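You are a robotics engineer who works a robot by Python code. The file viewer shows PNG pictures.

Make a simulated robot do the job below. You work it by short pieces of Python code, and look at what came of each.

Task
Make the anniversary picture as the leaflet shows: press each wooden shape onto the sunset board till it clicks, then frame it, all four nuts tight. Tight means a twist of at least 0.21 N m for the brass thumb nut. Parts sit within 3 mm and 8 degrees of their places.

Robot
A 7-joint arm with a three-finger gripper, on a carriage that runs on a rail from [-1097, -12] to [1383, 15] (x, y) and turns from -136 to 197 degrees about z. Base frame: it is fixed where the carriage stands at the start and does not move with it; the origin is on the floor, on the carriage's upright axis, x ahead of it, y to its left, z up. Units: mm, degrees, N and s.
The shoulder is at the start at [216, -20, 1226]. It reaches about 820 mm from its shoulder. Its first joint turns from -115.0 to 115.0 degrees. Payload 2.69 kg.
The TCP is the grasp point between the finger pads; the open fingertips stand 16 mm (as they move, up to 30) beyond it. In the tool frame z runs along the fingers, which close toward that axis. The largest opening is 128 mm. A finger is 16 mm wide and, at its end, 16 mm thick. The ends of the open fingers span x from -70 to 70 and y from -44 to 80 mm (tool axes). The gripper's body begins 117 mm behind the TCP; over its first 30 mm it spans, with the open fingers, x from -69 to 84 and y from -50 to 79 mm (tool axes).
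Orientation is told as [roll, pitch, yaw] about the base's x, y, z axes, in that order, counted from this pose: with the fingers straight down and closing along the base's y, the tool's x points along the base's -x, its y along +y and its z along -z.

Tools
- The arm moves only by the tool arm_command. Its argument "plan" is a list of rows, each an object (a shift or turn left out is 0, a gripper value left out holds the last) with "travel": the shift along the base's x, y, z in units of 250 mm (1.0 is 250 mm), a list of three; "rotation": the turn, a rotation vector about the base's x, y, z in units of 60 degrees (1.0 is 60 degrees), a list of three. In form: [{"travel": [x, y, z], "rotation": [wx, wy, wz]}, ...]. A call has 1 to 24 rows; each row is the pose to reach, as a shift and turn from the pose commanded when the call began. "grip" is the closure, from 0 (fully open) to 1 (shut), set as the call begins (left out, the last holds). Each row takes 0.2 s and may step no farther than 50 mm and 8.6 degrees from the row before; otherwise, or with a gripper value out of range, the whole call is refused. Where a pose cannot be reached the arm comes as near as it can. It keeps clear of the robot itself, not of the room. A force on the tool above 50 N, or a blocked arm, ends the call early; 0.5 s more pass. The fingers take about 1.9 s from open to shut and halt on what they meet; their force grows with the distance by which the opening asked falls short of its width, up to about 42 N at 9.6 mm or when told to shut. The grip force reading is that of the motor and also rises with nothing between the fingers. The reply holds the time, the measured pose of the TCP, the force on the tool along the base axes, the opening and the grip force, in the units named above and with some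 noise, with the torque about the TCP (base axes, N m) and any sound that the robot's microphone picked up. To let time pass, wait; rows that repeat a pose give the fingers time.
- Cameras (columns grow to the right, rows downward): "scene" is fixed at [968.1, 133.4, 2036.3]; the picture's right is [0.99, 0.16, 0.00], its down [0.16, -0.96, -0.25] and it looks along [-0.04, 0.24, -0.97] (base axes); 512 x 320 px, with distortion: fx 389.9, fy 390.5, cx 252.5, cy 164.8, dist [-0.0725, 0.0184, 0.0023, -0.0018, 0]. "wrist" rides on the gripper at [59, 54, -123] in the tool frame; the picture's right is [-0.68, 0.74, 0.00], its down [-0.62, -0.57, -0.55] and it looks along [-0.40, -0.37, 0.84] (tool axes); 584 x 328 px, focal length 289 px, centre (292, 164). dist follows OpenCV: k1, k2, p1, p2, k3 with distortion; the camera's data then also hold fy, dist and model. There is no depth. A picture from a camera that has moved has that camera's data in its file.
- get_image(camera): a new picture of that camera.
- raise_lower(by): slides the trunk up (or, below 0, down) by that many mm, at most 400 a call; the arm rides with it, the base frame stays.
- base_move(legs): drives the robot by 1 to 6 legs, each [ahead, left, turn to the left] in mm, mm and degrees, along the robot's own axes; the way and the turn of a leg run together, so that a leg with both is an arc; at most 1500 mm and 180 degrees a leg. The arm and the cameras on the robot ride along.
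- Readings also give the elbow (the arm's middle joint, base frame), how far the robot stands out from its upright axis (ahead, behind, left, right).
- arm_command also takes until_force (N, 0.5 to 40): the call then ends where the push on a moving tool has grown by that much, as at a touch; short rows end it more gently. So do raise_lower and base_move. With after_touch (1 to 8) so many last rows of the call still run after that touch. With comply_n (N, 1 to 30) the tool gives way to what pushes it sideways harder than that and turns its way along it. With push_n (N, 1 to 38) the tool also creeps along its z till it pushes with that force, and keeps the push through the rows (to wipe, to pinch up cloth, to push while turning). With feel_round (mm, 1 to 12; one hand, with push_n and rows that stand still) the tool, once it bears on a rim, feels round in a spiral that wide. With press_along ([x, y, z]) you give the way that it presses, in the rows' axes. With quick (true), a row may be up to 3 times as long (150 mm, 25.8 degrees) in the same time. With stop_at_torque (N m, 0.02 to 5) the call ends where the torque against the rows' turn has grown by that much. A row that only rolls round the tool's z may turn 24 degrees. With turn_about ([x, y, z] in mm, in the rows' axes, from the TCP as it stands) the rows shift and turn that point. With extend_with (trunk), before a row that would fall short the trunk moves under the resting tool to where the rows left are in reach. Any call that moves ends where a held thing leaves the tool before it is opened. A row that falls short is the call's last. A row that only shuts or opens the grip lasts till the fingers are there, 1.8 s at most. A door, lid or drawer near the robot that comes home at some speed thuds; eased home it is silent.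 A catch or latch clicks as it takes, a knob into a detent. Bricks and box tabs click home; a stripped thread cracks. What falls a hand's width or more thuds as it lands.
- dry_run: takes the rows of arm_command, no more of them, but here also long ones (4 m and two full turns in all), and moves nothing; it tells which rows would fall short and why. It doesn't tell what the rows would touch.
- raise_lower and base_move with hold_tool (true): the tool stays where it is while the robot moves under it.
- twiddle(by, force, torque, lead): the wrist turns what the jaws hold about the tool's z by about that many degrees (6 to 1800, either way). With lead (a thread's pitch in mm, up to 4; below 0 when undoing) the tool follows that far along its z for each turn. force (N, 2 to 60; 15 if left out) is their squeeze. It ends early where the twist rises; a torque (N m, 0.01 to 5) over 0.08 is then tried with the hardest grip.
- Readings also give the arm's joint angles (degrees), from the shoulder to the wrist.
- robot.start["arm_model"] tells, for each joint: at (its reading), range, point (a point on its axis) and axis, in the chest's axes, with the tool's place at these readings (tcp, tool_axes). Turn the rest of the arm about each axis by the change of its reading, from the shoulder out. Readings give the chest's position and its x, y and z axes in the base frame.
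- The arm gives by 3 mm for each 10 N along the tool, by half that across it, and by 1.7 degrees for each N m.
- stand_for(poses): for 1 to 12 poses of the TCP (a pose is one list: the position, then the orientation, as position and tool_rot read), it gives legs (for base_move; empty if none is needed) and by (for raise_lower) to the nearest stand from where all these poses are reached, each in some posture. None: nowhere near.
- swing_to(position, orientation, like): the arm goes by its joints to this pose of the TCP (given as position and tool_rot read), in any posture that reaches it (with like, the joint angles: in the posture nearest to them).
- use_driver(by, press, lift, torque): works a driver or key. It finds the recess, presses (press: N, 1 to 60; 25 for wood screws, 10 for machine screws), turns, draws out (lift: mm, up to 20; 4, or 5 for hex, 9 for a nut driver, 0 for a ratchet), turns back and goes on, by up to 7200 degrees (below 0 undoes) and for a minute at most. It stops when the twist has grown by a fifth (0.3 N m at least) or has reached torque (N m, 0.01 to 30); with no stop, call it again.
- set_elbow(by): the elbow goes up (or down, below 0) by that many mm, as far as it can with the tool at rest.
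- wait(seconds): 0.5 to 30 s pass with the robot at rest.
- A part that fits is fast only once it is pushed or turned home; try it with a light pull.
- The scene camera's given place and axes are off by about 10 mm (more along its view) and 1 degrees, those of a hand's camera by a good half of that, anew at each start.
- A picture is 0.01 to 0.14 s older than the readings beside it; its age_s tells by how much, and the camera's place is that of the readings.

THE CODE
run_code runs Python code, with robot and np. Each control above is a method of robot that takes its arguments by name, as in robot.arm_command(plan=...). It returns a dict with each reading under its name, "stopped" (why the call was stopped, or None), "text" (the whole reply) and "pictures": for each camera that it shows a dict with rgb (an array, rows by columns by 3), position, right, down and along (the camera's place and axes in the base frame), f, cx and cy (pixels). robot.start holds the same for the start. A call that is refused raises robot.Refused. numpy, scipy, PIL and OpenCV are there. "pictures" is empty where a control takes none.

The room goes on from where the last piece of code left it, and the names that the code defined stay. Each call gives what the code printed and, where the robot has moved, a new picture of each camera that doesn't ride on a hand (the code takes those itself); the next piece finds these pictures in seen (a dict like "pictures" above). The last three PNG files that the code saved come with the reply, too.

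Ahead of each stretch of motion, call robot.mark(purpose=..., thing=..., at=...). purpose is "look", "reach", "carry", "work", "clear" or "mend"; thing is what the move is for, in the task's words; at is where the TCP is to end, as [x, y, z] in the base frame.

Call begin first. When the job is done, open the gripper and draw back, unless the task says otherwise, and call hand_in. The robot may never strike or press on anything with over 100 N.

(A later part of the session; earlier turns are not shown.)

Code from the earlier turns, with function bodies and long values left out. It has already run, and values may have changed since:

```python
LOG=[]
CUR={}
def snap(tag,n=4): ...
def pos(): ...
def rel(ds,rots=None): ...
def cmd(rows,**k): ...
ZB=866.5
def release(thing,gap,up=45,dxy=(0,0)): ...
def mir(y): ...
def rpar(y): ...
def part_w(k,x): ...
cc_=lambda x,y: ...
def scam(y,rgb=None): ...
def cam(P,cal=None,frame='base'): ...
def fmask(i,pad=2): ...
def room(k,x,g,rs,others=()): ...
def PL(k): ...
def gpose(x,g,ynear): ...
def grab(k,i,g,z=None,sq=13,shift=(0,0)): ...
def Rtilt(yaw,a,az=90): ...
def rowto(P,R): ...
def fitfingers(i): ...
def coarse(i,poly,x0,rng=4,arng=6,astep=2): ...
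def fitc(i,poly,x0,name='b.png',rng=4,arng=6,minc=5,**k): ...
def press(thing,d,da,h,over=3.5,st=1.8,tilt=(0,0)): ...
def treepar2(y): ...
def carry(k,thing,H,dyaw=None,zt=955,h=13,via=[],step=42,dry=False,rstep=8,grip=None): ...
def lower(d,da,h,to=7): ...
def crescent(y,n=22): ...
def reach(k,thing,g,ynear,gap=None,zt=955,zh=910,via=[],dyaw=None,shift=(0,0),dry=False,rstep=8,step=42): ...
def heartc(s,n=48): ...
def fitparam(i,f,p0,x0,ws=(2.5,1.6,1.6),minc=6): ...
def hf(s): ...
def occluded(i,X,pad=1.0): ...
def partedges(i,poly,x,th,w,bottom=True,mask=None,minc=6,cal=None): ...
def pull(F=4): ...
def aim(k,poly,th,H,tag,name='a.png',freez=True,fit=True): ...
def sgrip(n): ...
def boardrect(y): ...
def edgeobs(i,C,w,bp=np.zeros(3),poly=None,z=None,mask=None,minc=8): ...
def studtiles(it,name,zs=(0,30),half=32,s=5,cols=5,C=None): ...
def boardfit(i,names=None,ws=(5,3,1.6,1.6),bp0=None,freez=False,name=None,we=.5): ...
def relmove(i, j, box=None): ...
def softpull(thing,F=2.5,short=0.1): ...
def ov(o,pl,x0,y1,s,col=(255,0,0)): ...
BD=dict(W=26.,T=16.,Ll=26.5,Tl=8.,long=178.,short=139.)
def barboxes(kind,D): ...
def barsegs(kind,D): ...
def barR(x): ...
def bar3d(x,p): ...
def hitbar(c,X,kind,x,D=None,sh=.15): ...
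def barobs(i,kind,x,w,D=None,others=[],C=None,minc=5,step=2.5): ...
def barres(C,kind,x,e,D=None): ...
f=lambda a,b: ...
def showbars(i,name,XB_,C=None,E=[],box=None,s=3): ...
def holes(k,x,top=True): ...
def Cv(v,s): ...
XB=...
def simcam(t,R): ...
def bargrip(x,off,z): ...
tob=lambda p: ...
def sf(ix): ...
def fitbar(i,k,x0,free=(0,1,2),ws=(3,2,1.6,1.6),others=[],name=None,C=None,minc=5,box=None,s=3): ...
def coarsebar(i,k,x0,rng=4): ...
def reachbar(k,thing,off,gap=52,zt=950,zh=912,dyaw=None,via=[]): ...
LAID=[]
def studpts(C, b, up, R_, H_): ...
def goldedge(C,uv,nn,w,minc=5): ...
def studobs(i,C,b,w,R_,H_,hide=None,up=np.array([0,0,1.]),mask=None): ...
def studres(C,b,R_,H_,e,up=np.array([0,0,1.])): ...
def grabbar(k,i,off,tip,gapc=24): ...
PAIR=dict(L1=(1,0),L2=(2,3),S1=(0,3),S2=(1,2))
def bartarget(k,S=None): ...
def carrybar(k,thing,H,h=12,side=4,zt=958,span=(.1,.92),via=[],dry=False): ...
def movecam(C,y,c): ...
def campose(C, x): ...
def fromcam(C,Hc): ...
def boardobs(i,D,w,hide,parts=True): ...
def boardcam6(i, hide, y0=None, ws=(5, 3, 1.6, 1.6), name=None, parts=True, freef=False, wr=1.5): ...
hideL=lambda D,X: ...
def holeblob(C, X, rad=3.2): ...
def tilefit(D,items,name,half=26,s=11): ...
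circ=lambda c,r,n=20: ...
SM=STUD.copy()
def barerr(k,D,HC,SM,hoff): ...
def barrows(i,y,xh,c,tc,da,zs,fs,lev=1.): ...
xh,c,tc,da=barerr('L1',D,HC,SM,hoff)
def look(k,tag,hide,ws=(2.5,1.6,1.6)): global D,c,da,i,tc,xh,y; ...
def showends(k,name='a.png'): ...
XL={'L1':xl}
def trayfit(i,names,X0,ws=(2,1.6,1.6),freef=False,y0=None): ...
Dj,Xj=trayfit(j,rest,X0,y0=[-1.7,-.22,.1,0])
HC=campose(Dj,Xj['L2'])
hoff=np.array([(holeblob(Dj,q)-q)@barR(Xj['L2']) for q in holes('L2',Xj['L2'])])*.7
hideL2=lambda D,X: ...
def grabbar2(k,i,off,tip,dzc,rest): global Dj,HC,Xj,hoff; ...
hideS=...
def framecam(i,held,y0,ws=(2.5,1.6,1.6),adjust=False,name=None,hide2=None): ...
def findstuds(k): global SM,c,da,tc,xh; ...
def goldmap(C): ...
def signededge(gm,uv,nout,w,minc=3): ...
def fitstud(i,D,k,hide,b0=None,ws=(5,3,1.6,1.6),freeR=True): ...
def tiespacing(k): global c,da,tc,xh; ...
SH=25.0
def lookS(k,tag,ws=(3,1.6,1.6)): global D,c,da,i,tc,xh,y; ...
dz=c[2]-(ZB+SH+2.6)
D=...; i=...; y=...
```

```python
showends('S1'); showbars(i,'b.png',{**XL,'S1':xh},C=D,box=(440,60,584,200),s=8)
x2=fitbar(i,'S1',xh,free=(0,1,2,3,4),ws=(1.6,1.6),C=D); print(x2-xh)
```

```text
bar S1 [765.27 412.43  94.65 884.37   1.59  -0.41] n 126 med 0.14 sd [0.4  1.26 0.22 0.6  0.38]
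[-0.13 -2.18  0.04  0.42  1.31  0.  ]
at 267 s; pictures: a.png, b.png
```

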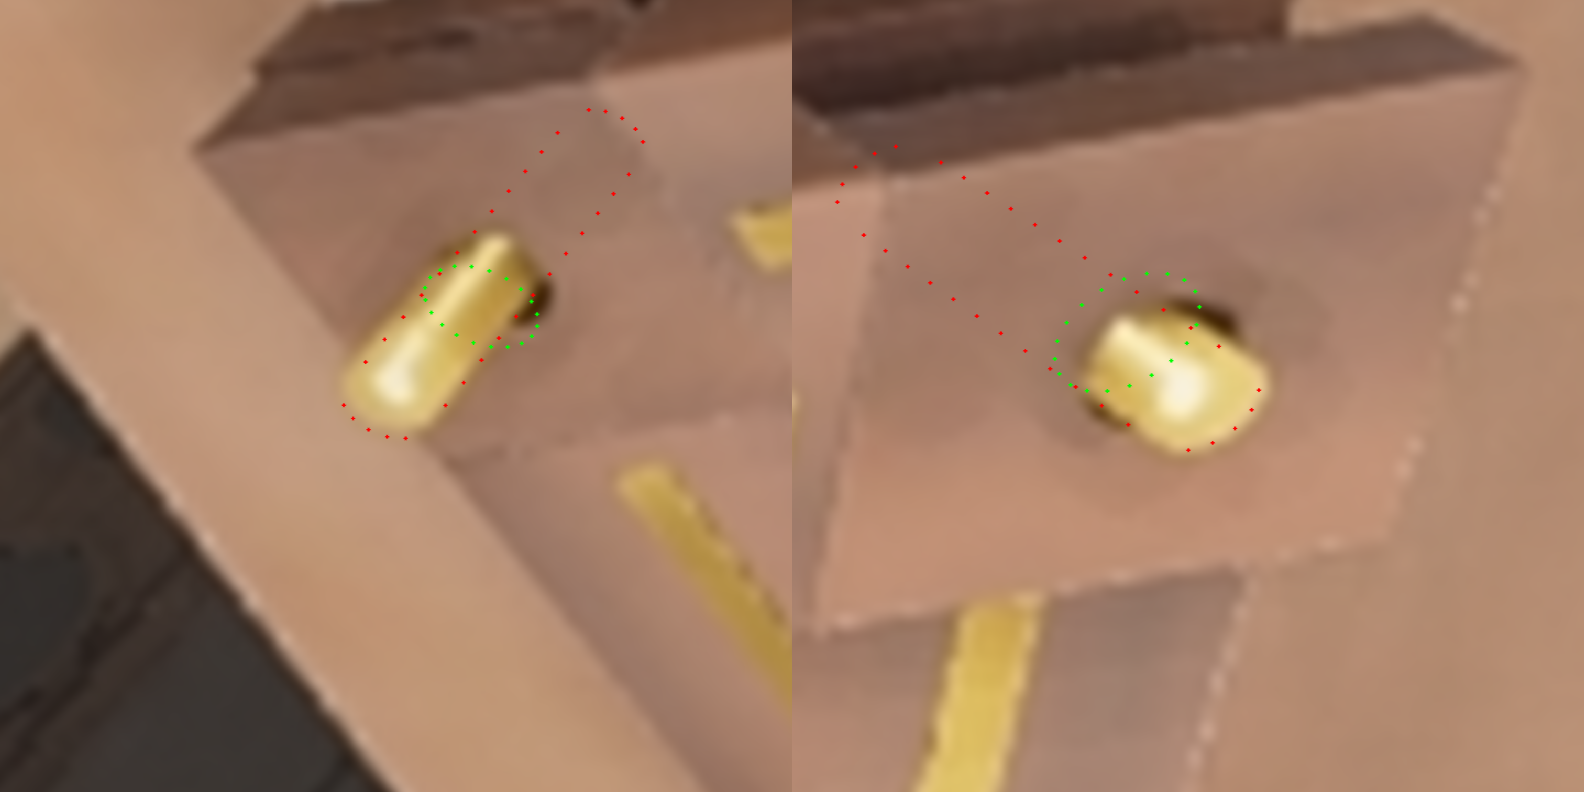

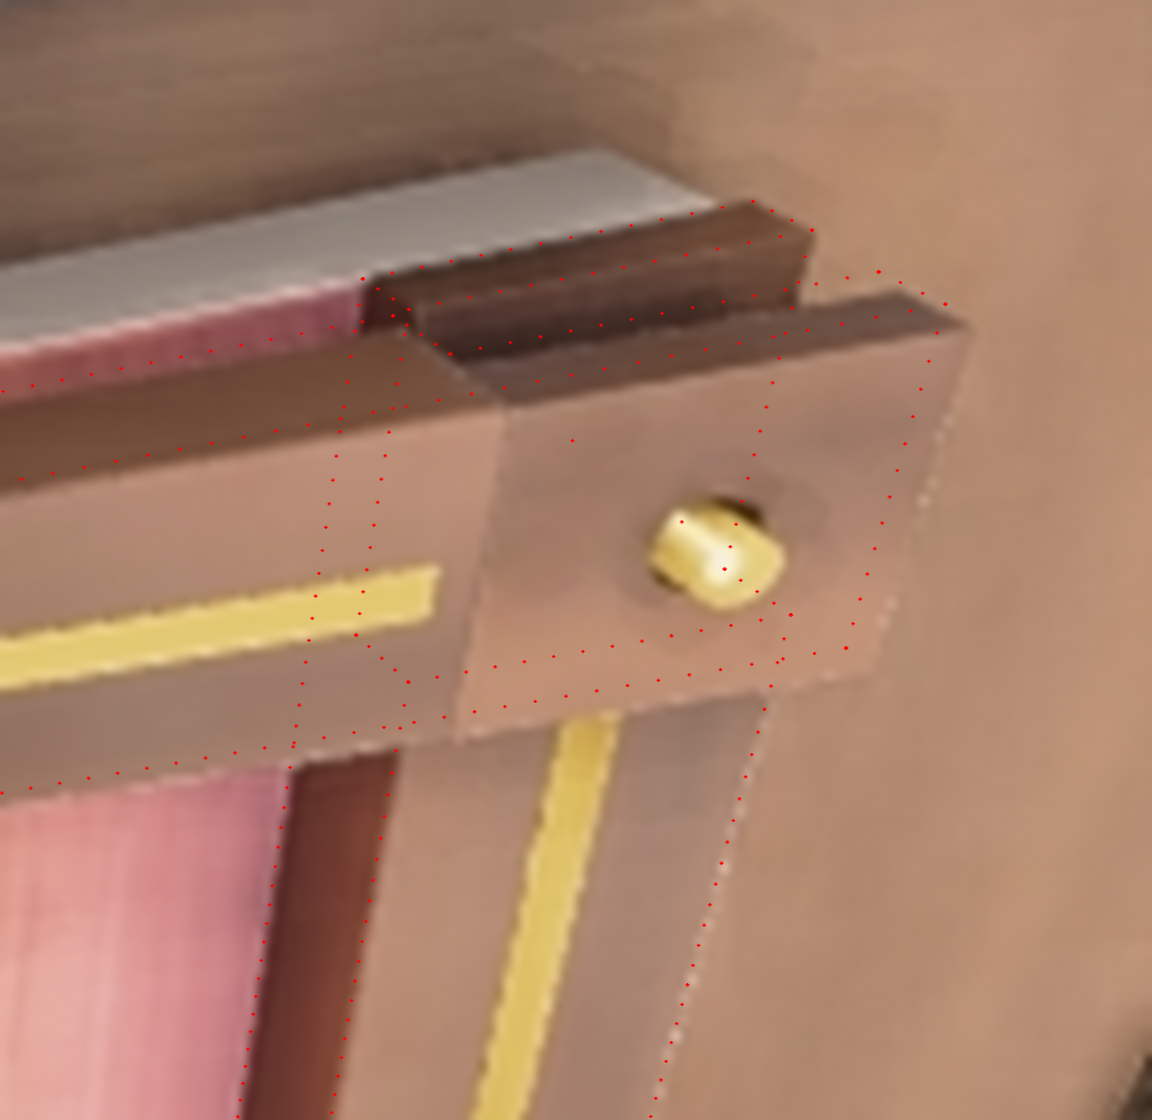

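```python
p=pos(); robot.mark(purpose='mend',thing='short frame bar (ease it off the lap edge)',at=[p[0],p[1]-1,p[2]-4])
r=cmd(rel([[-.1,-.6,.3],[-.2,-1.2,.3],[-.2,-1.2,-1],[-.2,-1.2,-2.5],[-.2,-1.2,-4],[-.2,-1.2,-5.5],[-.2,-1.2,-7],[-.2,-1.2,-7]]),until_force=6)
lookS('S1','S1 down 2'); x2=fitbar(i,'S1',xh+[0,0,0,0,.6,0],free=(0,1,2,3,4),ws=(3,2,1.6,1.6),C=D); print('top above board',x2[3]-ZB,holes('S1',x2)[:,2]-ZB); showends('S1')
```

```text
t=269.5 pos [756.3, 419.8, 902.1] rot [-0.9, 0.4, 34.6] F [0.1, 0.4, 0.8] M [0.01, -0.03, -0.02] gap 37.8 gf 41.8 q [3.7, -67.2, 63.1, 77.9, -10.8, 46.0, 106.6] STOP stopped in row 8: the force on the tool changed by as much as was asked; the commanded pose now lies on the row's line, as far along as the tool got
   >> joints allow a turn about the tool's z of: [60.0, -270.0]
   >> stopped in row 8: the force on the tool changed by as much as was asked; the commanded pose now lies on the row's line, as far along as the tool got
snap 96 S1 down 2 [ 676.4  431.1 1025.7] [0. 0. 0.]
frame view 96 [ 0.78  0.05 -2.32 -0.07 -0.05 -0.04] n 291 med 0.18 sd [0.06 0.13 0.07 0.05 0.03 0.04] 
hole-stud [-1.28 -0.56] [-0.76 -0.55] above tips [-15.52 -19.45] tilt [-0.88 -0.15] da 0.12
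bar S1 [764.6  412.93  94.52 879.81  -0.06  -0.15] n 135 med 0.10 sd [0.07 0.69 0.18 0.16 0.3 ]
top above board 13.309645794607832 [13.47 13.15]
at 269 s; pictures: scene, a.png
```

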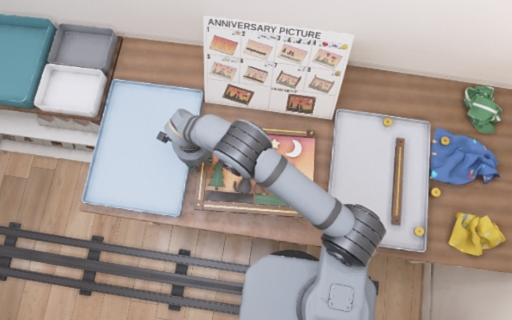

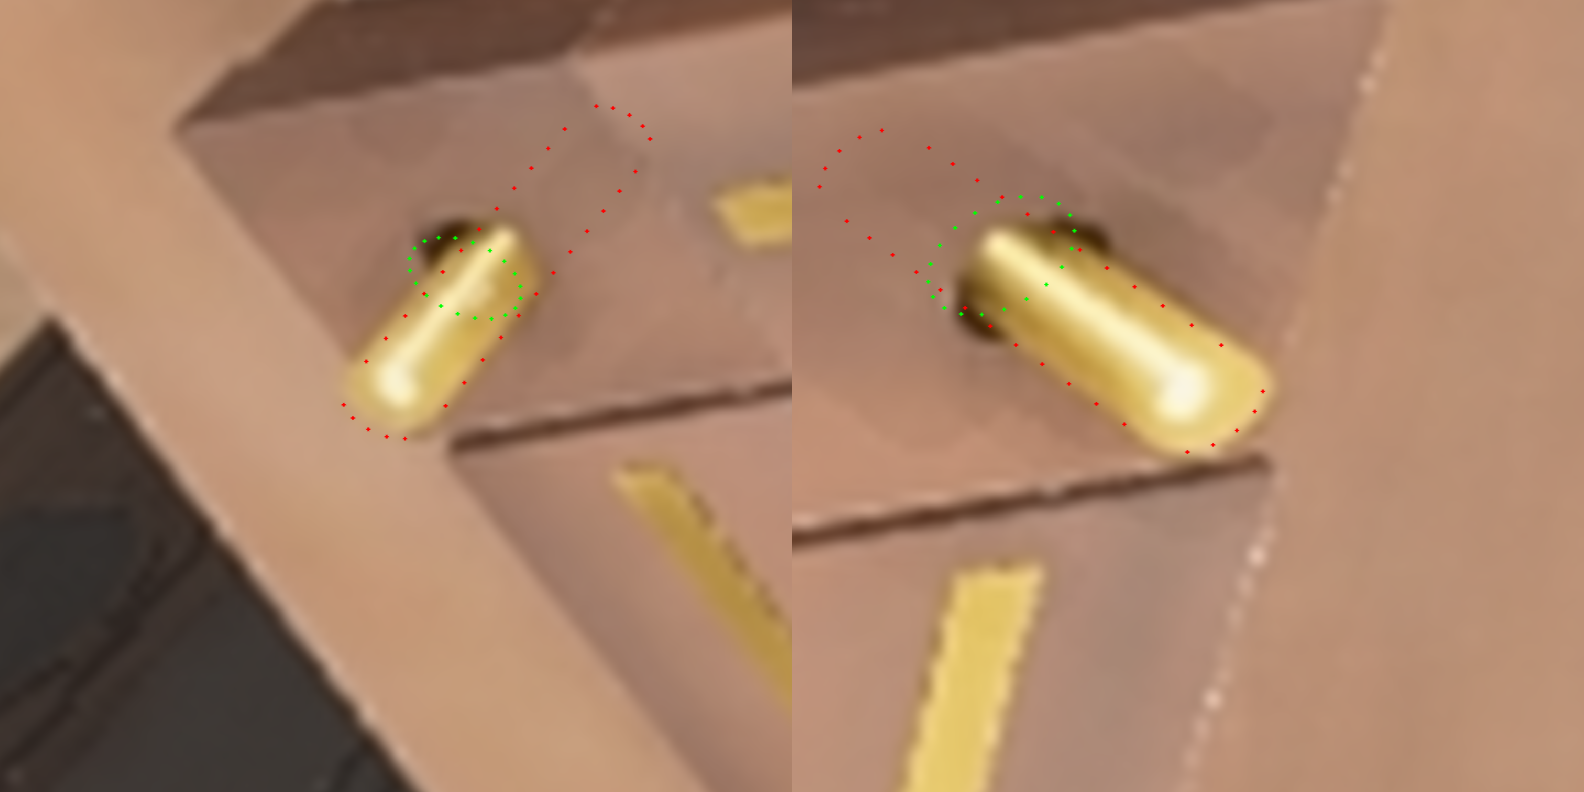

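```python
XL['S1']=np.r_[x2[:4],0,0]; LAID.append('S1')
r=release('short frame bar',45,48)
P=snap('S1 laid',5); i=len(LOG)-1
D,y=framecam(i,None,y,ws=(4,2.5,1.6,1.6),adjust=True); print({q:XL[q][3]-ZB for q in LAID}); showbars(i,'b.png',XL,C=D)
VD={i:D}
XB['S2']=Xj['S2']
i=reachbar('S2','short frame bar',4,gap=52)
Di,Xa=trayfit(i,['S2'],{'S2':XB['S2']+[-.6,-1,0,0,0,0]},ws=(3,2,1.6,1.6),y0=[-1.3,-.1,0,0]); dzc=(Di['position']-cam(i)['position'])[2]; print(dzc); XB['S2']=Xa['S2']
```

```text
t=270.9 pos [755.9, 419.7, 949.2] rot [-0.8, 0.4, 34.6] F [0.9, 0.1, -0.6] M [-0.02, -0.03, -0.02] gap 44.7 gf 0.0 q [3.4, -66.9, 56.0, 80.0, -12.6, 51.8, 105.1]  
   >> joints allow a turn about the tool's z of: [70.0, -270.0]
snap 97 S1 laid [ 678.4  430.4 1072.3] [0. 0. 0.]
frame view 97 [-0.12 -0.06 -0.72 -0.06 -0.07  0.08] n 629 med 0.13 sd [0.11 0.15 0.18 0.04 0.04 0.03] {'L1': array([ 0.27, -0.08, -0.03,  0.03]), 'L2': array([-0.42,  0.31, -0.04, -0.05]), 'S1': array([-0.2 , -0.22,  0.2 ,  0.12])}
{'L1': np.float64(13.397995146933113), 'L2': np.float64(13.412756064709129), 'S1': np.float64(13.433789467957922)}
to [1365.98  464.13  912.  ] 30.63688576752274 -3.963114232477267 18 every row is in reach
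t=274.8 pos [1365.4, 462.2, 910.7] rot [-0.2, 0.0, 30.6] F [0.5, 0.4, -0.2] M [0.03, 0.03, -0.01] gap 51.5 gf 0.0 q [70.7, -58.6, 49.2, 113.3, -6.0, 20.3, 43.6]  
   >> joints allow a turn about the tool's z of: [130.0, -210.0]
snap 98 above S2 [1287.3  479.5 1035.2] [0. 0. 0.]
bar S2 [1373.72  461.79   90.59  867.1     0.      0.  ] n 137 med 0.13 sd [0.04 0.1  0.03]
tray view 98 dz,rx,ry,f [-1.2  -0.09 -0.06  0.  ] n 150 med 0.08 sd [0.09 0.14 0.14 0.  ] {'S2': array([1373.17,  460.68,   90.63])}
-1.315230491121838
at 275 s; pictures: scene, b.png, a.png
```

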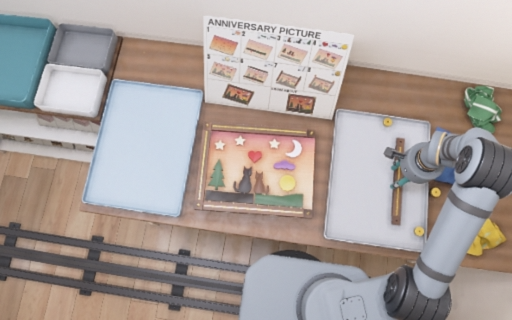

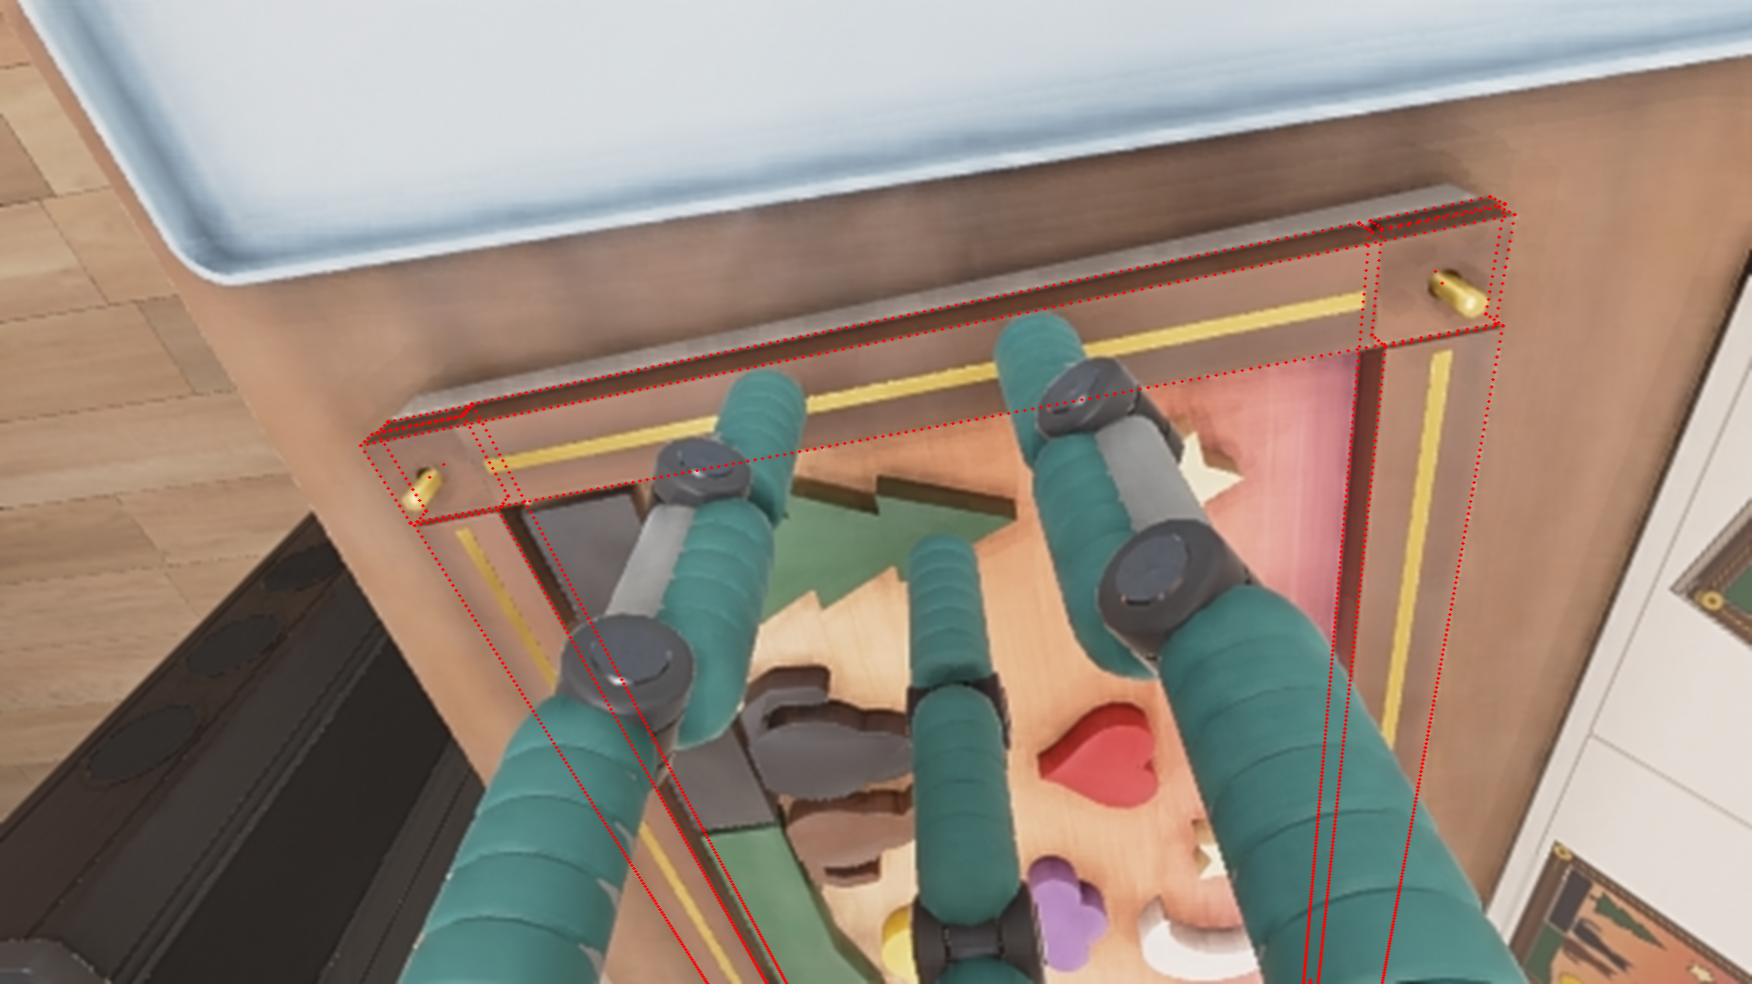

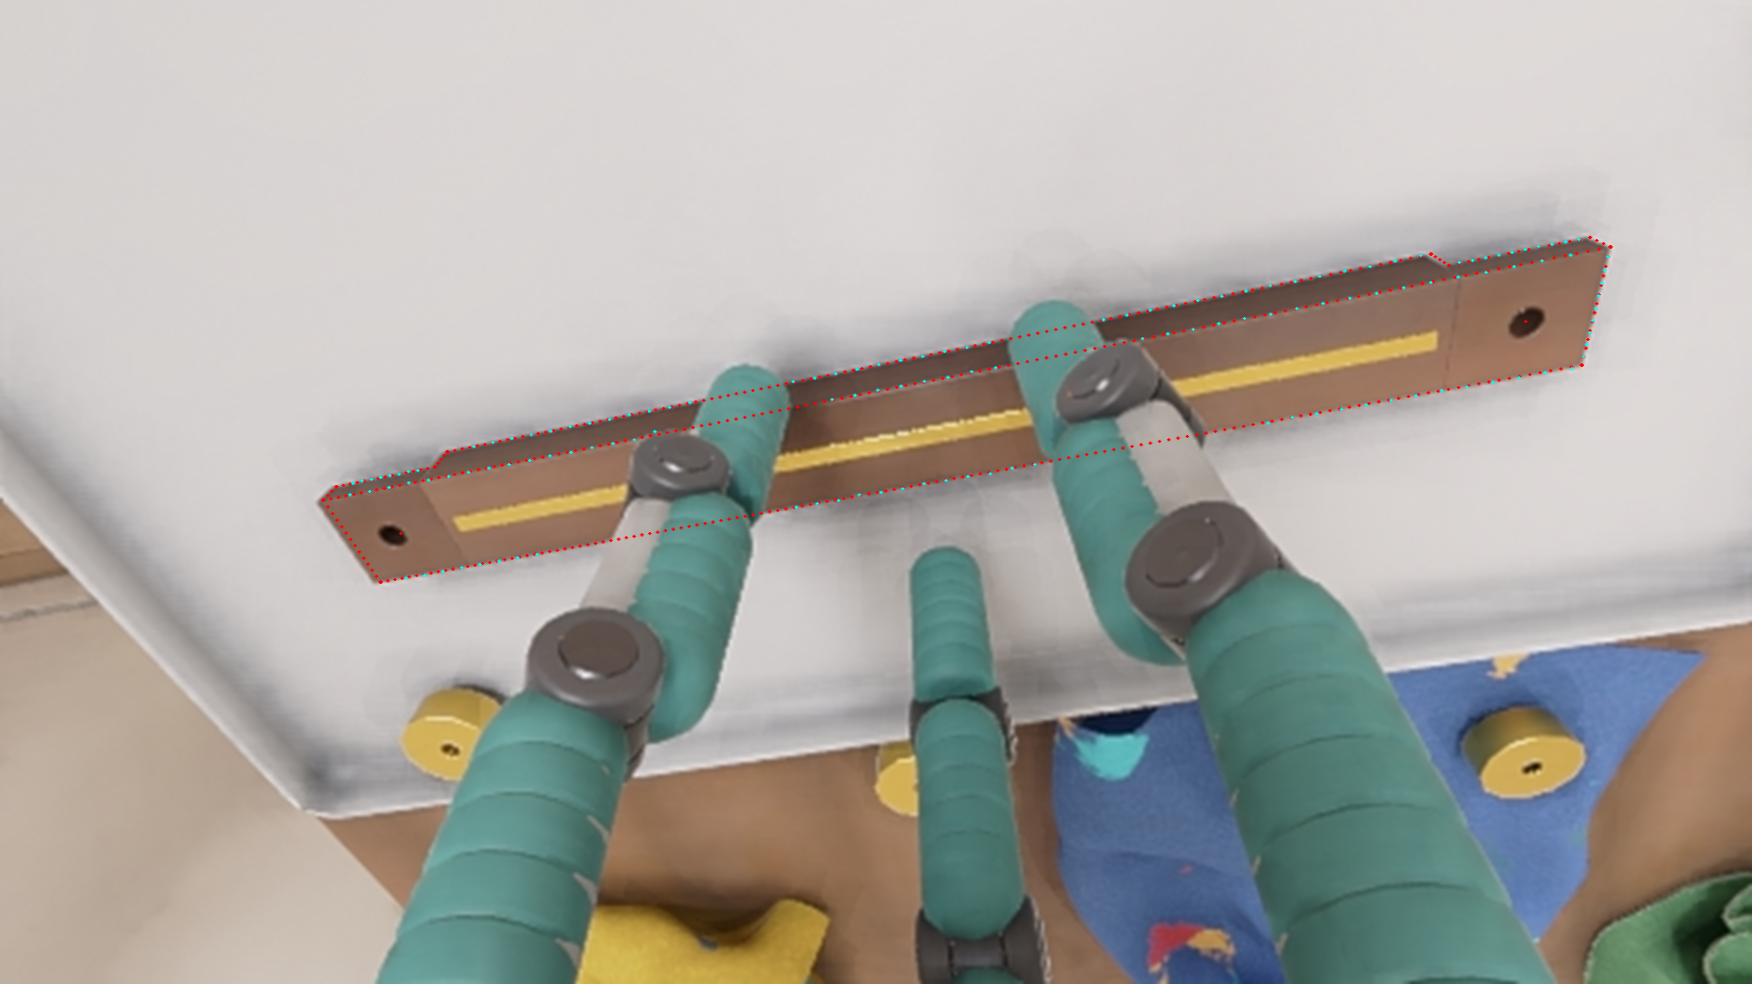

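```python
H=grabbar2('S2',i,4,3.2,dzc,['S2'])
if CUR['finger_gap']>35 and CUR['gripper_force']>25:
    r=carrybar('S2','short frame bar',H,side=11,h=12,zt=952)
    if r:
        P=snap('S2 over studs',5); i=len(LOG)-1
        D,y=boardcam6(i,hideS); D,y=framecam(i,'S2',y,ws=(3,2,1.6,1.6),adjust=True,name='b.png'); SH=25.4; findstuds('S2'); tiespacing('S2'); SH=25.0
        print('long bar holes',holes('L1',XL['L1'])[0],holes('L2',XL['L2'])[0])
```

```text
t=275.8 pos [1364.8, 464.5, 890.5] rot [-0.2, -0.1, 30.6] F [0.2, 0.0, -0.7] M [0.01, 0.01, 0.01] gap 51.5 gf 0.1 q [70.4, -58.3, 53.3, 111.9, -5.5, 17.2, 44.7]  
   >> joints allow a turn about the tool's z of: [130.0, -210.0]
t=276.8 pos [1365.8, 465.0, 890.0] rot [0.0, 0.0, 30.6] F [0.1, -0.1, -0.3] M [0.0, 0.0, 0.01] gap 37.9 gf 38.8 q [70.6, -58.4, 53.2, 112.1, -4.0, 16.9, 43.4]  
   >> mean force: [0.08, -0.34, -0.22]
   >> joints allow a turn about the tool's z of: [130.0, -210.0]
snap 99 S2 gripped [1286.7  479.5 1012.2] [0. 0. 0.]
bar S2 [1372.63  460.64   90.62  867.98    0.1     0.  ] n 147 med 0.09 sd [0.07 0.55 0.14 0.11 0.24]
tray view 99 dz,rx,ry,f [-0.89 -0.07 -0.1   0.  ] n 153 med 0.08 sd [0.07 0.12 0.13 0.  ] {'S2': array([1372.67,  460.67,   90.6 ])}
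hoff [[-0.28 -0.06  0.  ]
 [ 0.22 -0.12  0.  ]] H [-3.57 -6.87 21.4 ] tips above bar bottom 4.2
to [1096.63  444.04  930.72] 34.60935409437235 4.009354094372355 12 every row is in reach
[[1366.  465.  904.  870.  322.  999.]
 [1364.  465.  932.  898.  322.  999.]
 [1337.  463.  952.  917.  320.  999.]
 [1302.  460.  952.  918.  317.  999.]
 [1266.  457.  952.  918.  314.  999.]
 [1231.  454.  952.  918.  311.  999.]
 [1195.  452.  952.  918.  308.  999.]
 [1160.  449.  952.  918.  306.   79.]
 [1124.  446.  952.  918.  303.   80.]
 [1098.  444.  945.  910.  301.   78.]
 [1097.  444.  931.  896.  301.   69.]
 [1097.  444.  931.  896.  301.   69.]]
t=279.5 pos [1096.1, 443.8, 930.3] rot [0.1, 0.1, 34.7] F [0.3, 1.6, -0.9] M [-0.02, -0.03, -0.01] gap 37.5 gf 41.0 q [50.1, -81.9, 44.0, 121.0, -4.0, 17.2, 83.1]  
   >> joints allow a turn about the tool's z of: [90.0, -250.0]
snap 100 S2 over studs [1017.7  453.9 1053.9] [0. 0. 0.]
board view 100 [ 0.01  0.47 -1.13  0.6   0.06  0.37  0.  ] n 133 med 0.08 sd [0.16 0.11 0.4  0.15 0.11 0.05 0.  ]
frame view 100 [ 0.05  0.63 -1.7   0.27 -0.04  0.32] n 210 med 0.11 sd [0.14 0.09 0.28 0.11 0.11 0.06] {'L1': array([-0.65,  0.14,  0.35, -0.02]), 'L2': array([-0.59, -1.96, -0.03,  0.  ])}
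stud 1 [1103.23  315.95    2.68] off [-0.7  1.4] n [16  0  4] med 0.11
moved [-0.79  1.73]
blob [-0.36 -0.17  0.  ]
stud 2 [1082.81  565.97    2.63] off [-0.49  0.26] n [16  0  3] med 0.08
moved [-1.19 -0.25]
blob [ 0.31 -0.13 -0.  ]
stud spacing 250.86232311595927
hole-stud [11.79 -0.44] [10.3   1.08] above tips [ 8.81 10.19] tilt [0.3  0.16] da -0.31
scale 1.006552865542326 tip height 24.354991745941028 [[1103.85  315.06]
 [1083.29  566.73]]
hole-stud [11.17  0.44] [9.81 0.32] above tips [ 8.81 10.19] tilt [0.3  0.16] da -0.31
long bar holes [1103.4   315.2   872.89] [1082.49  564.31  872.93]
at 279 s; pictures: scene, b.png, a.png
```

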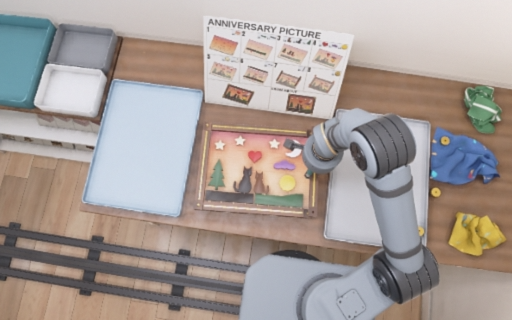

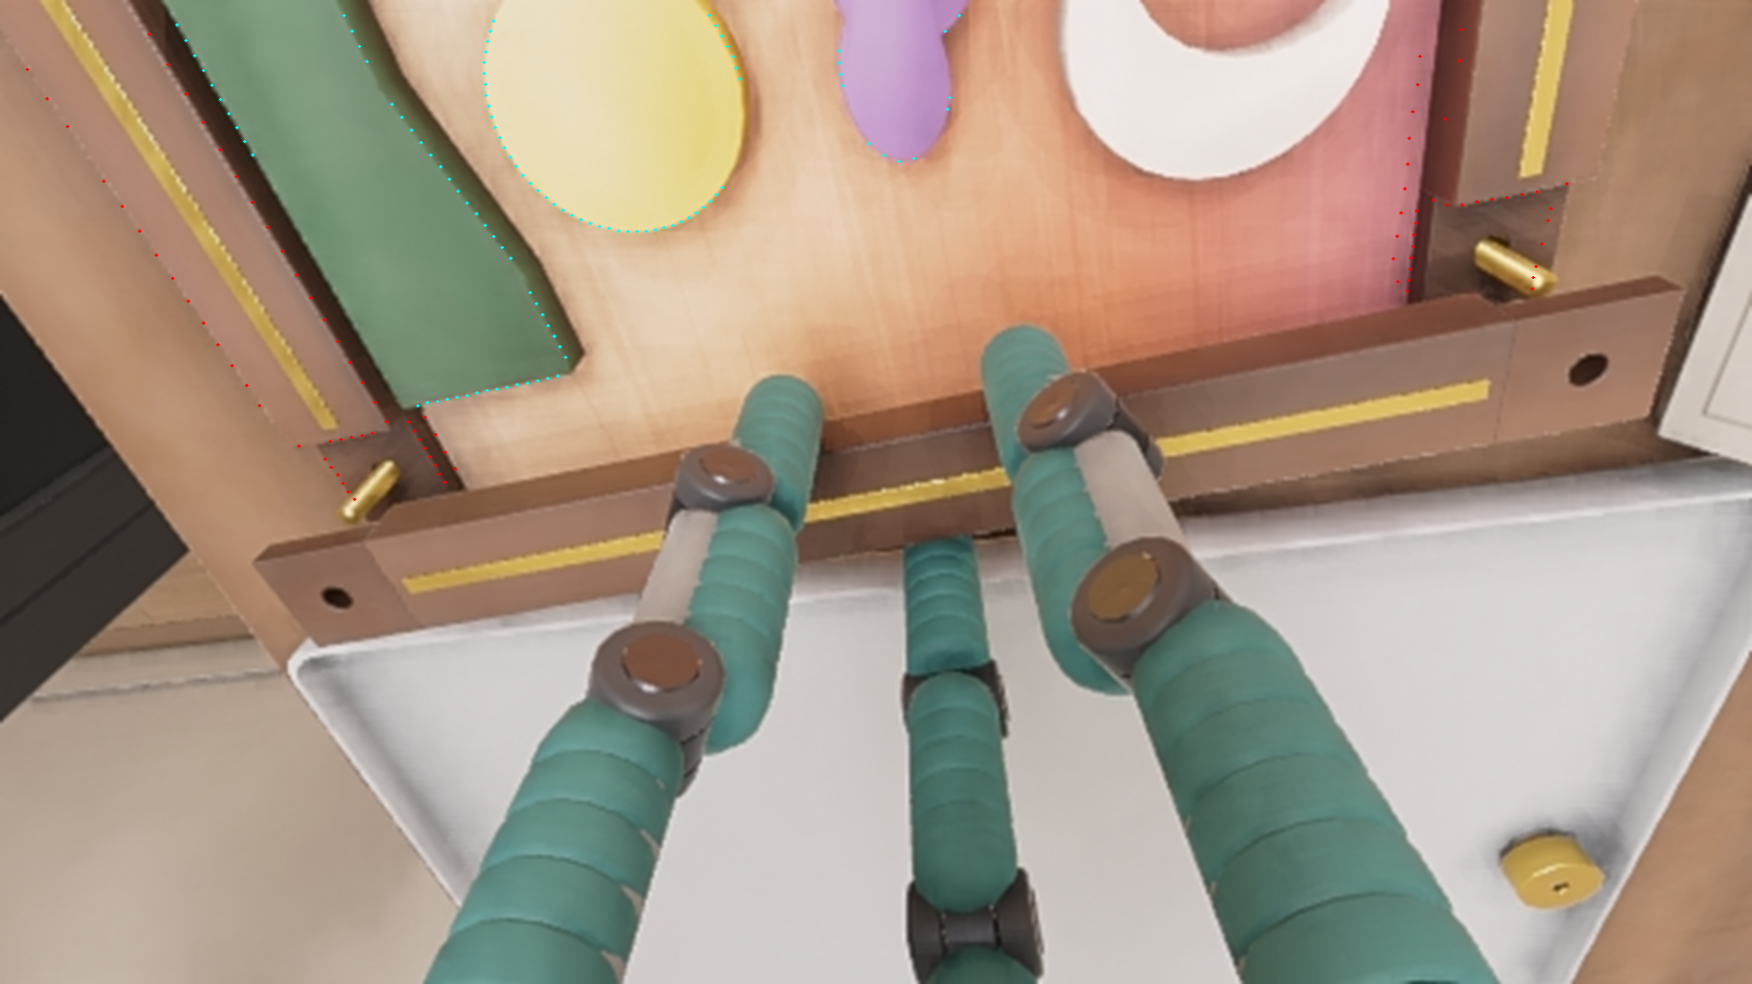

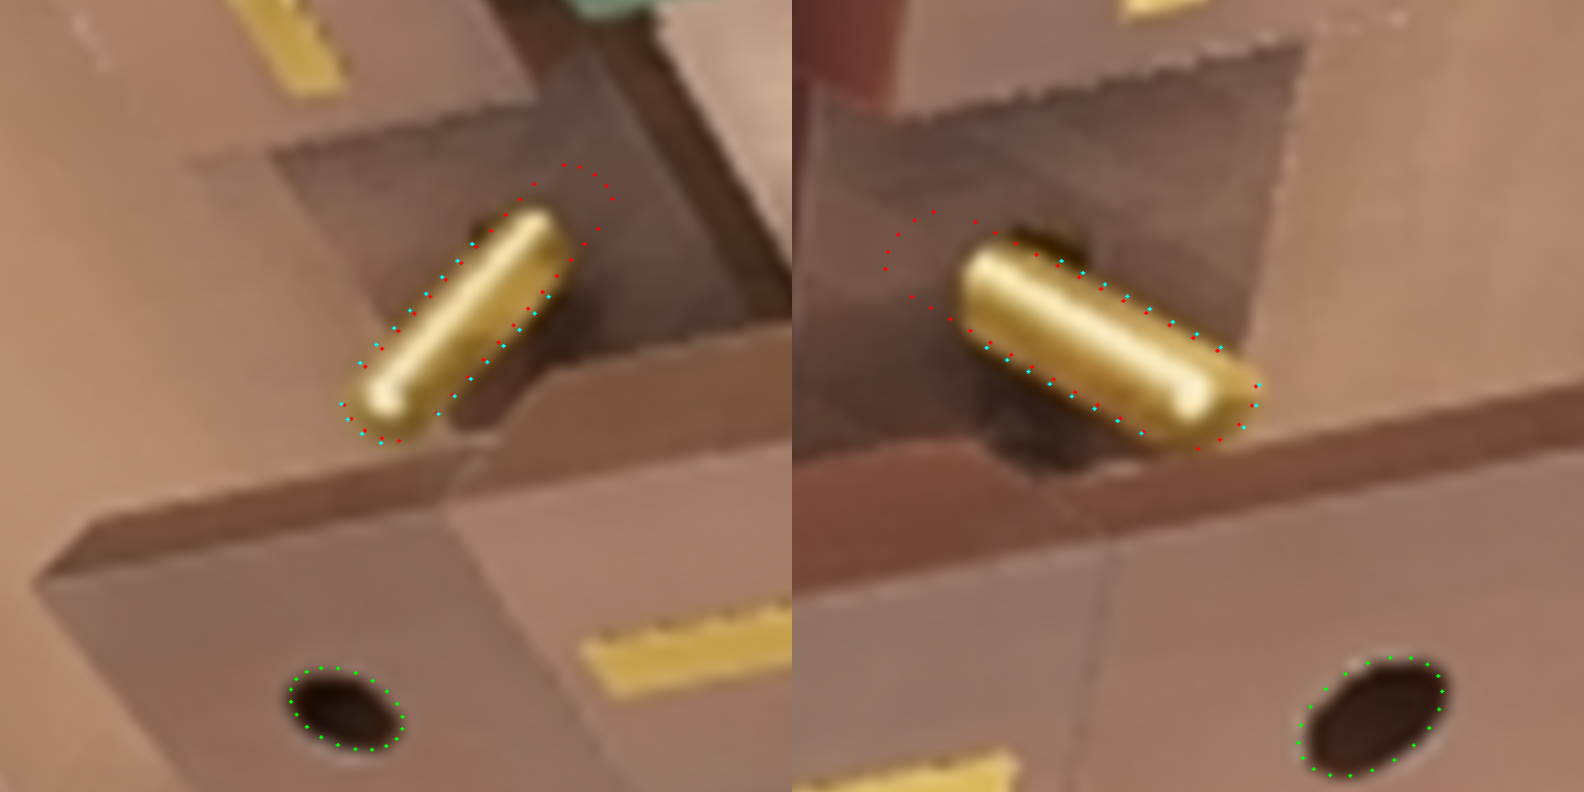

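```python
XL['L1'][:4]-=[-0.65,0.14,0.35,-0.02]; XL['L2'][:4]-=[-0.59,-1.96,-0.03,0.]
XL0={q:XL[q].copy() for q in XL}; print(XL)
for y0 in ([0.5,0.,-.5,0,0,.1],[0.5,-1,-.5,0,0,.1],[0,-.5,0,0,0,.1]):
    D,y=framecam(i,'S2',y0,ws=(2.5,2,1.6,1.6),name='b.png')
showbars(i,'a.png',{q:XL[q] for q in ('L1','L2')},C=D)
```

```text
{'L1': array([939.67, 300.85, 184.59, 879.9 ,   0.  ,   0.  ]), 'L2': array([918.59, 553.3 , 184.54, 879.92,   0.  ,   0.  ]), 'S1': array([764.4 , 412.71,  94.71, 879.93,   0.  ,   0.  ])}
frame view 100 [ 0.06  0.65 -1.82 -0.22 -0.38 -0.04] n 231 med 0.21 sd [0.08 0.07 0.07 0.03 0.08 0.03] 
frame view 100 [ 0.27 -0.08 -1.73  0.08 -0.23  0.1 ] n 166 med 0.22 sd [0.09 0.15 0.07 0.07 0.08 0.04] 
frame view 100 [ 0.06  0.65 -1.82 -0.22 -0.38 -0.04] n 231 med 0.21 sd [0.08 0.07 0.07 0.03 0.08 0.03]
at 279 s; pictures: b.png, a.png
```

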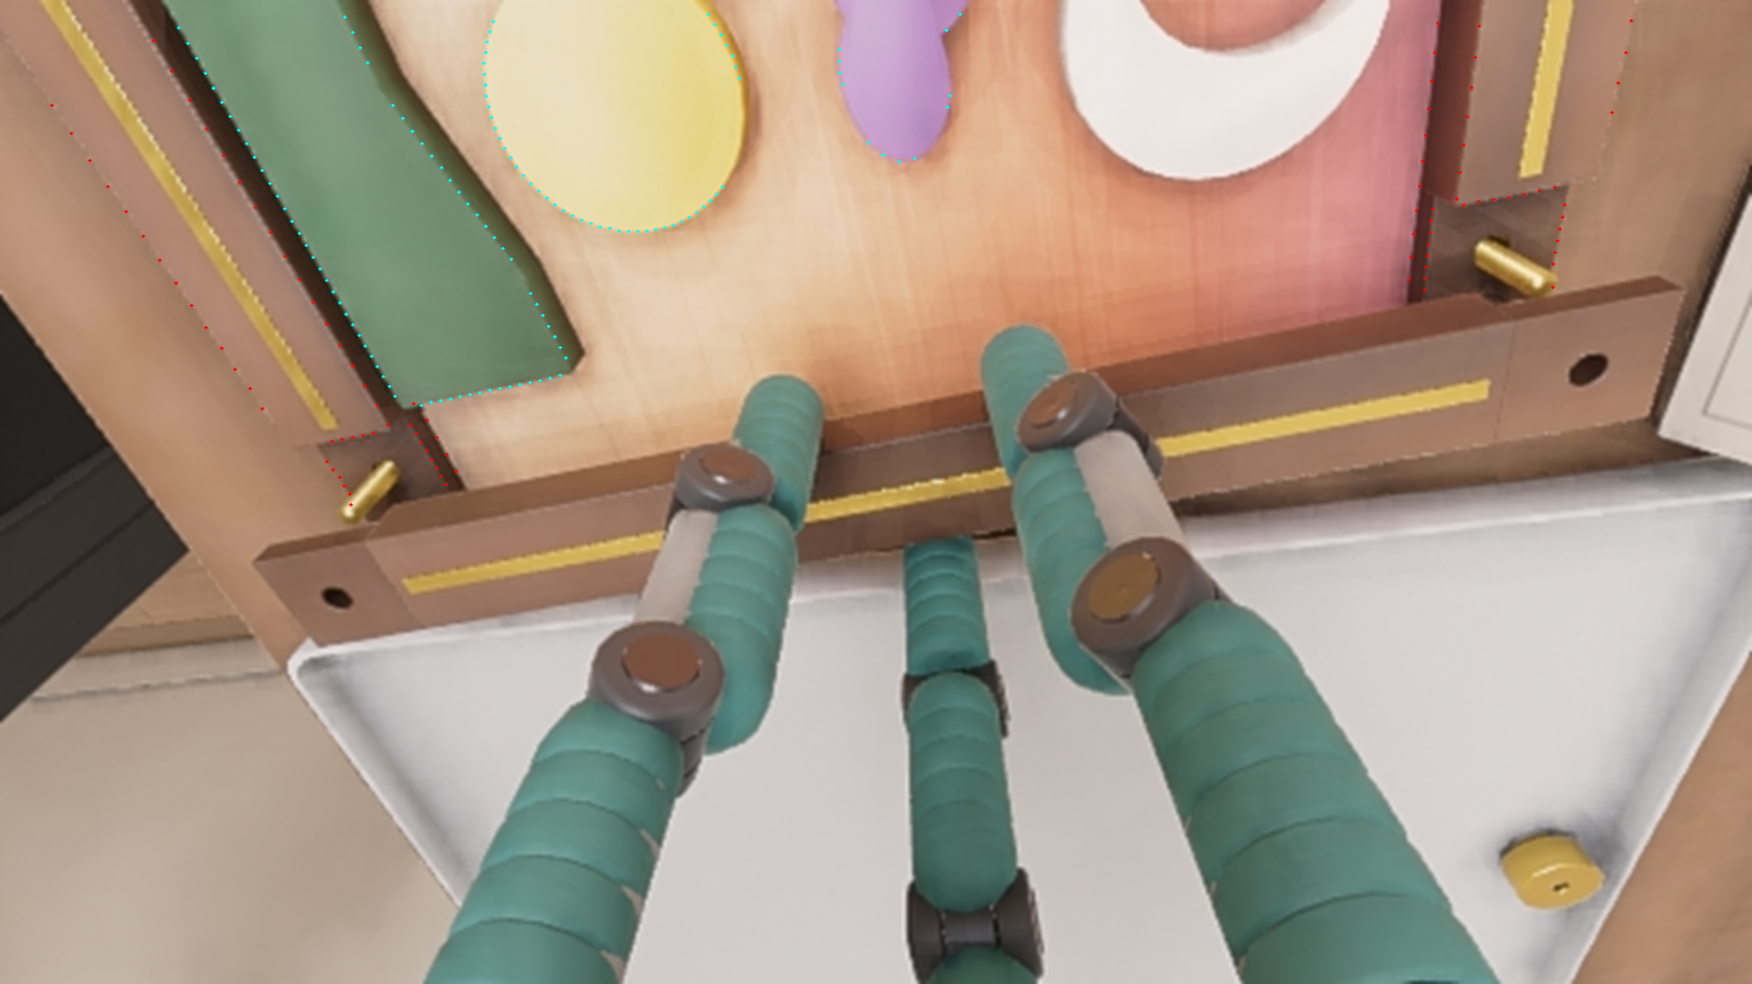

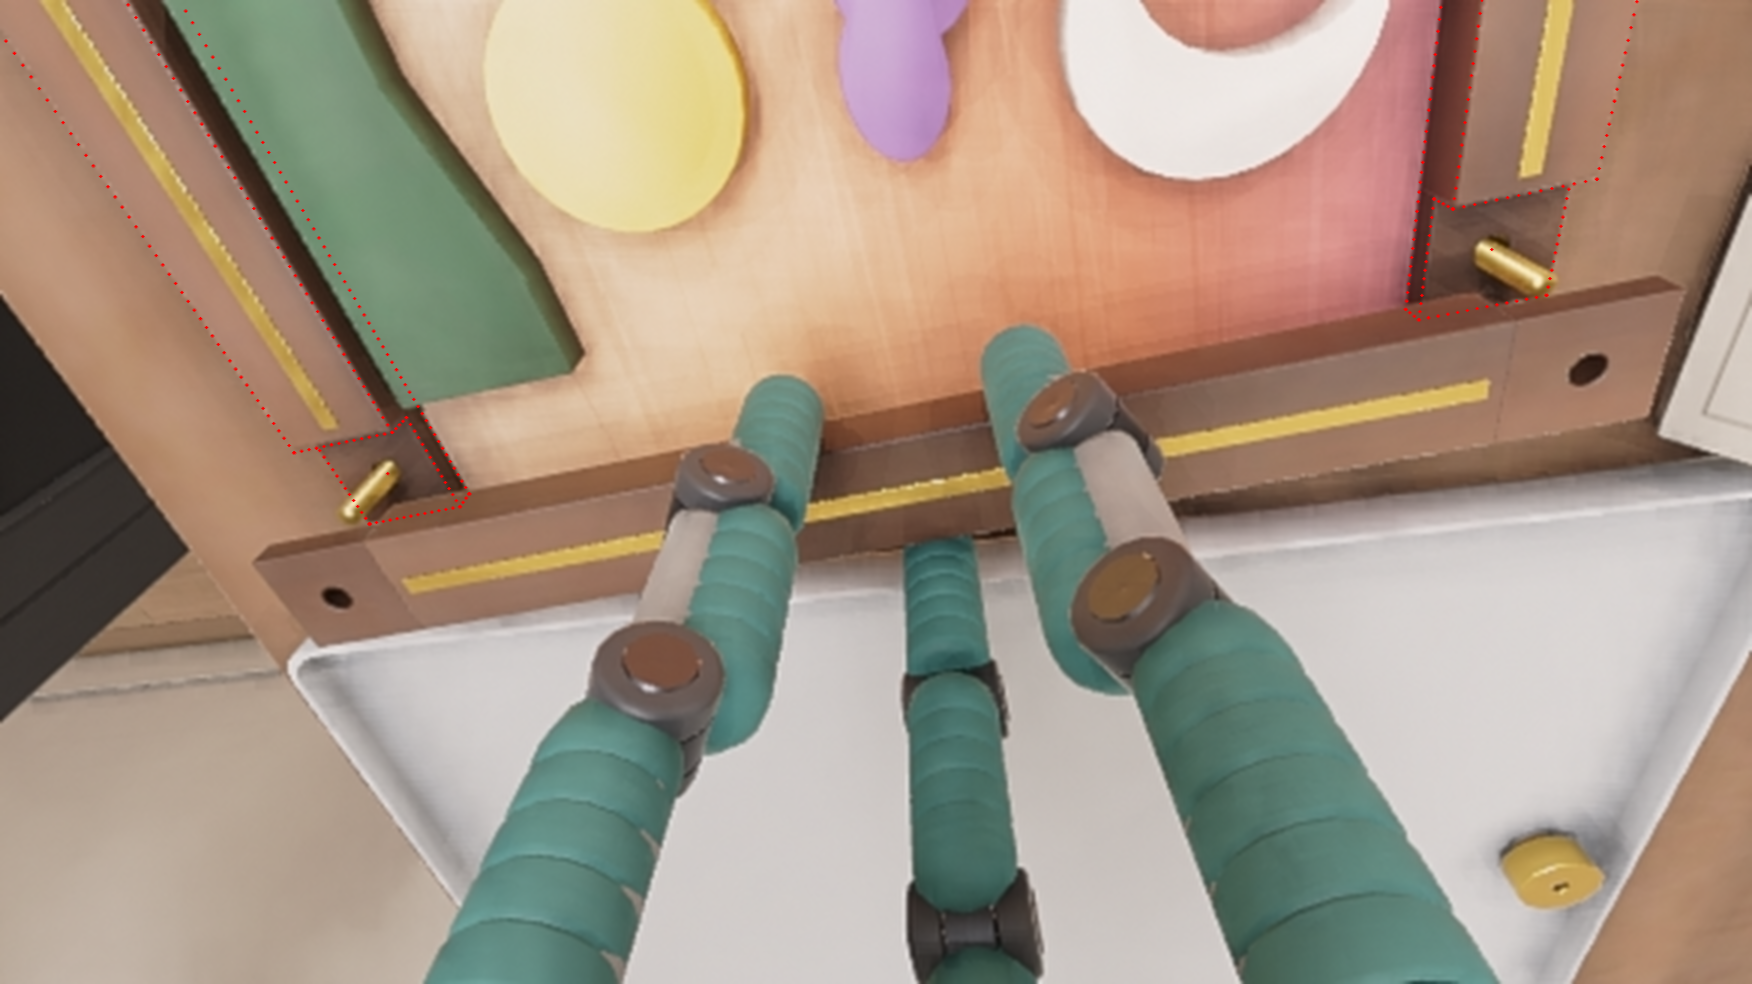

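```python
D,y=framecam(i,'S2',[0.06,.65,-1.8,-.22,-.38,-.04],ws=(1.6,1.6),adjust=True)
SH=25.4; findstuds('S2'); tiespacing('S2'); SH=25.0
print('long bar holes',holes('L1',XL['L1'])[0],holes('L2',XL['L2'])[0])
# room for the body between the long bars
a=bar3d(XL['L1'],[[-165,-BD['W']/2,0]])[0]; b=bar3d(XL['L2'],[[-165,BD['W']/2,0]])[0]; print(a,b,np.linalg.norm(b-a),(a+b)/2,SM[[1,2]].mean(0))
```

```text
frame view 100 [ 0.23  0.67 -2.12  0.11  0.02  0.26] n 214 med 0.10 sd [0.13 0.09 0.22 0.08 0.11 0.06] {'L1': array([-0.68,  0.1 ,  0.34, -0.01]), 'L2': array([-0.74,  0.44,  0.03,  0.03])}
stud 1 [1103.18  315.91    2.68] off [-0.75  1.37] n [16  0  4] med 0.09
moved [-0.67  0.85]
blob [-0.36 -0.17  0.  ]
stud 2 [1082.72  565.38    2.62] off [-0.62 -0.33] n [16  0  3] med 0.07
moved [-0.57 -1.35]
blob [ 0.31 -0.13 -0.  ]
stud spacing 250.30025086718922
hole-stud [11.86 -0.47] [10.65  1.64] above tips [8.74 9.43] tilt [0.14 0.22] da -0.23
scale 1.008813172636231 tip height 23.997544156273644 [[1104.01  314.72]
 [1083.37  566.38]]
hole-stud [11.03  0.72] [10.    0.63] above tips [8.74 9.43] tilt [0.14 0.22] da -0.23
long bar holes [1103.37  315.15  872.9 ] [1082.33  566.88  872.97]
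[1102.28  327.82  879.89] [1083.34  554.2   879.95] 227.16442006682024 [1092.81  441.01  879.92] [1093.69  440.55]
at 279 s; pictures: a.png
```

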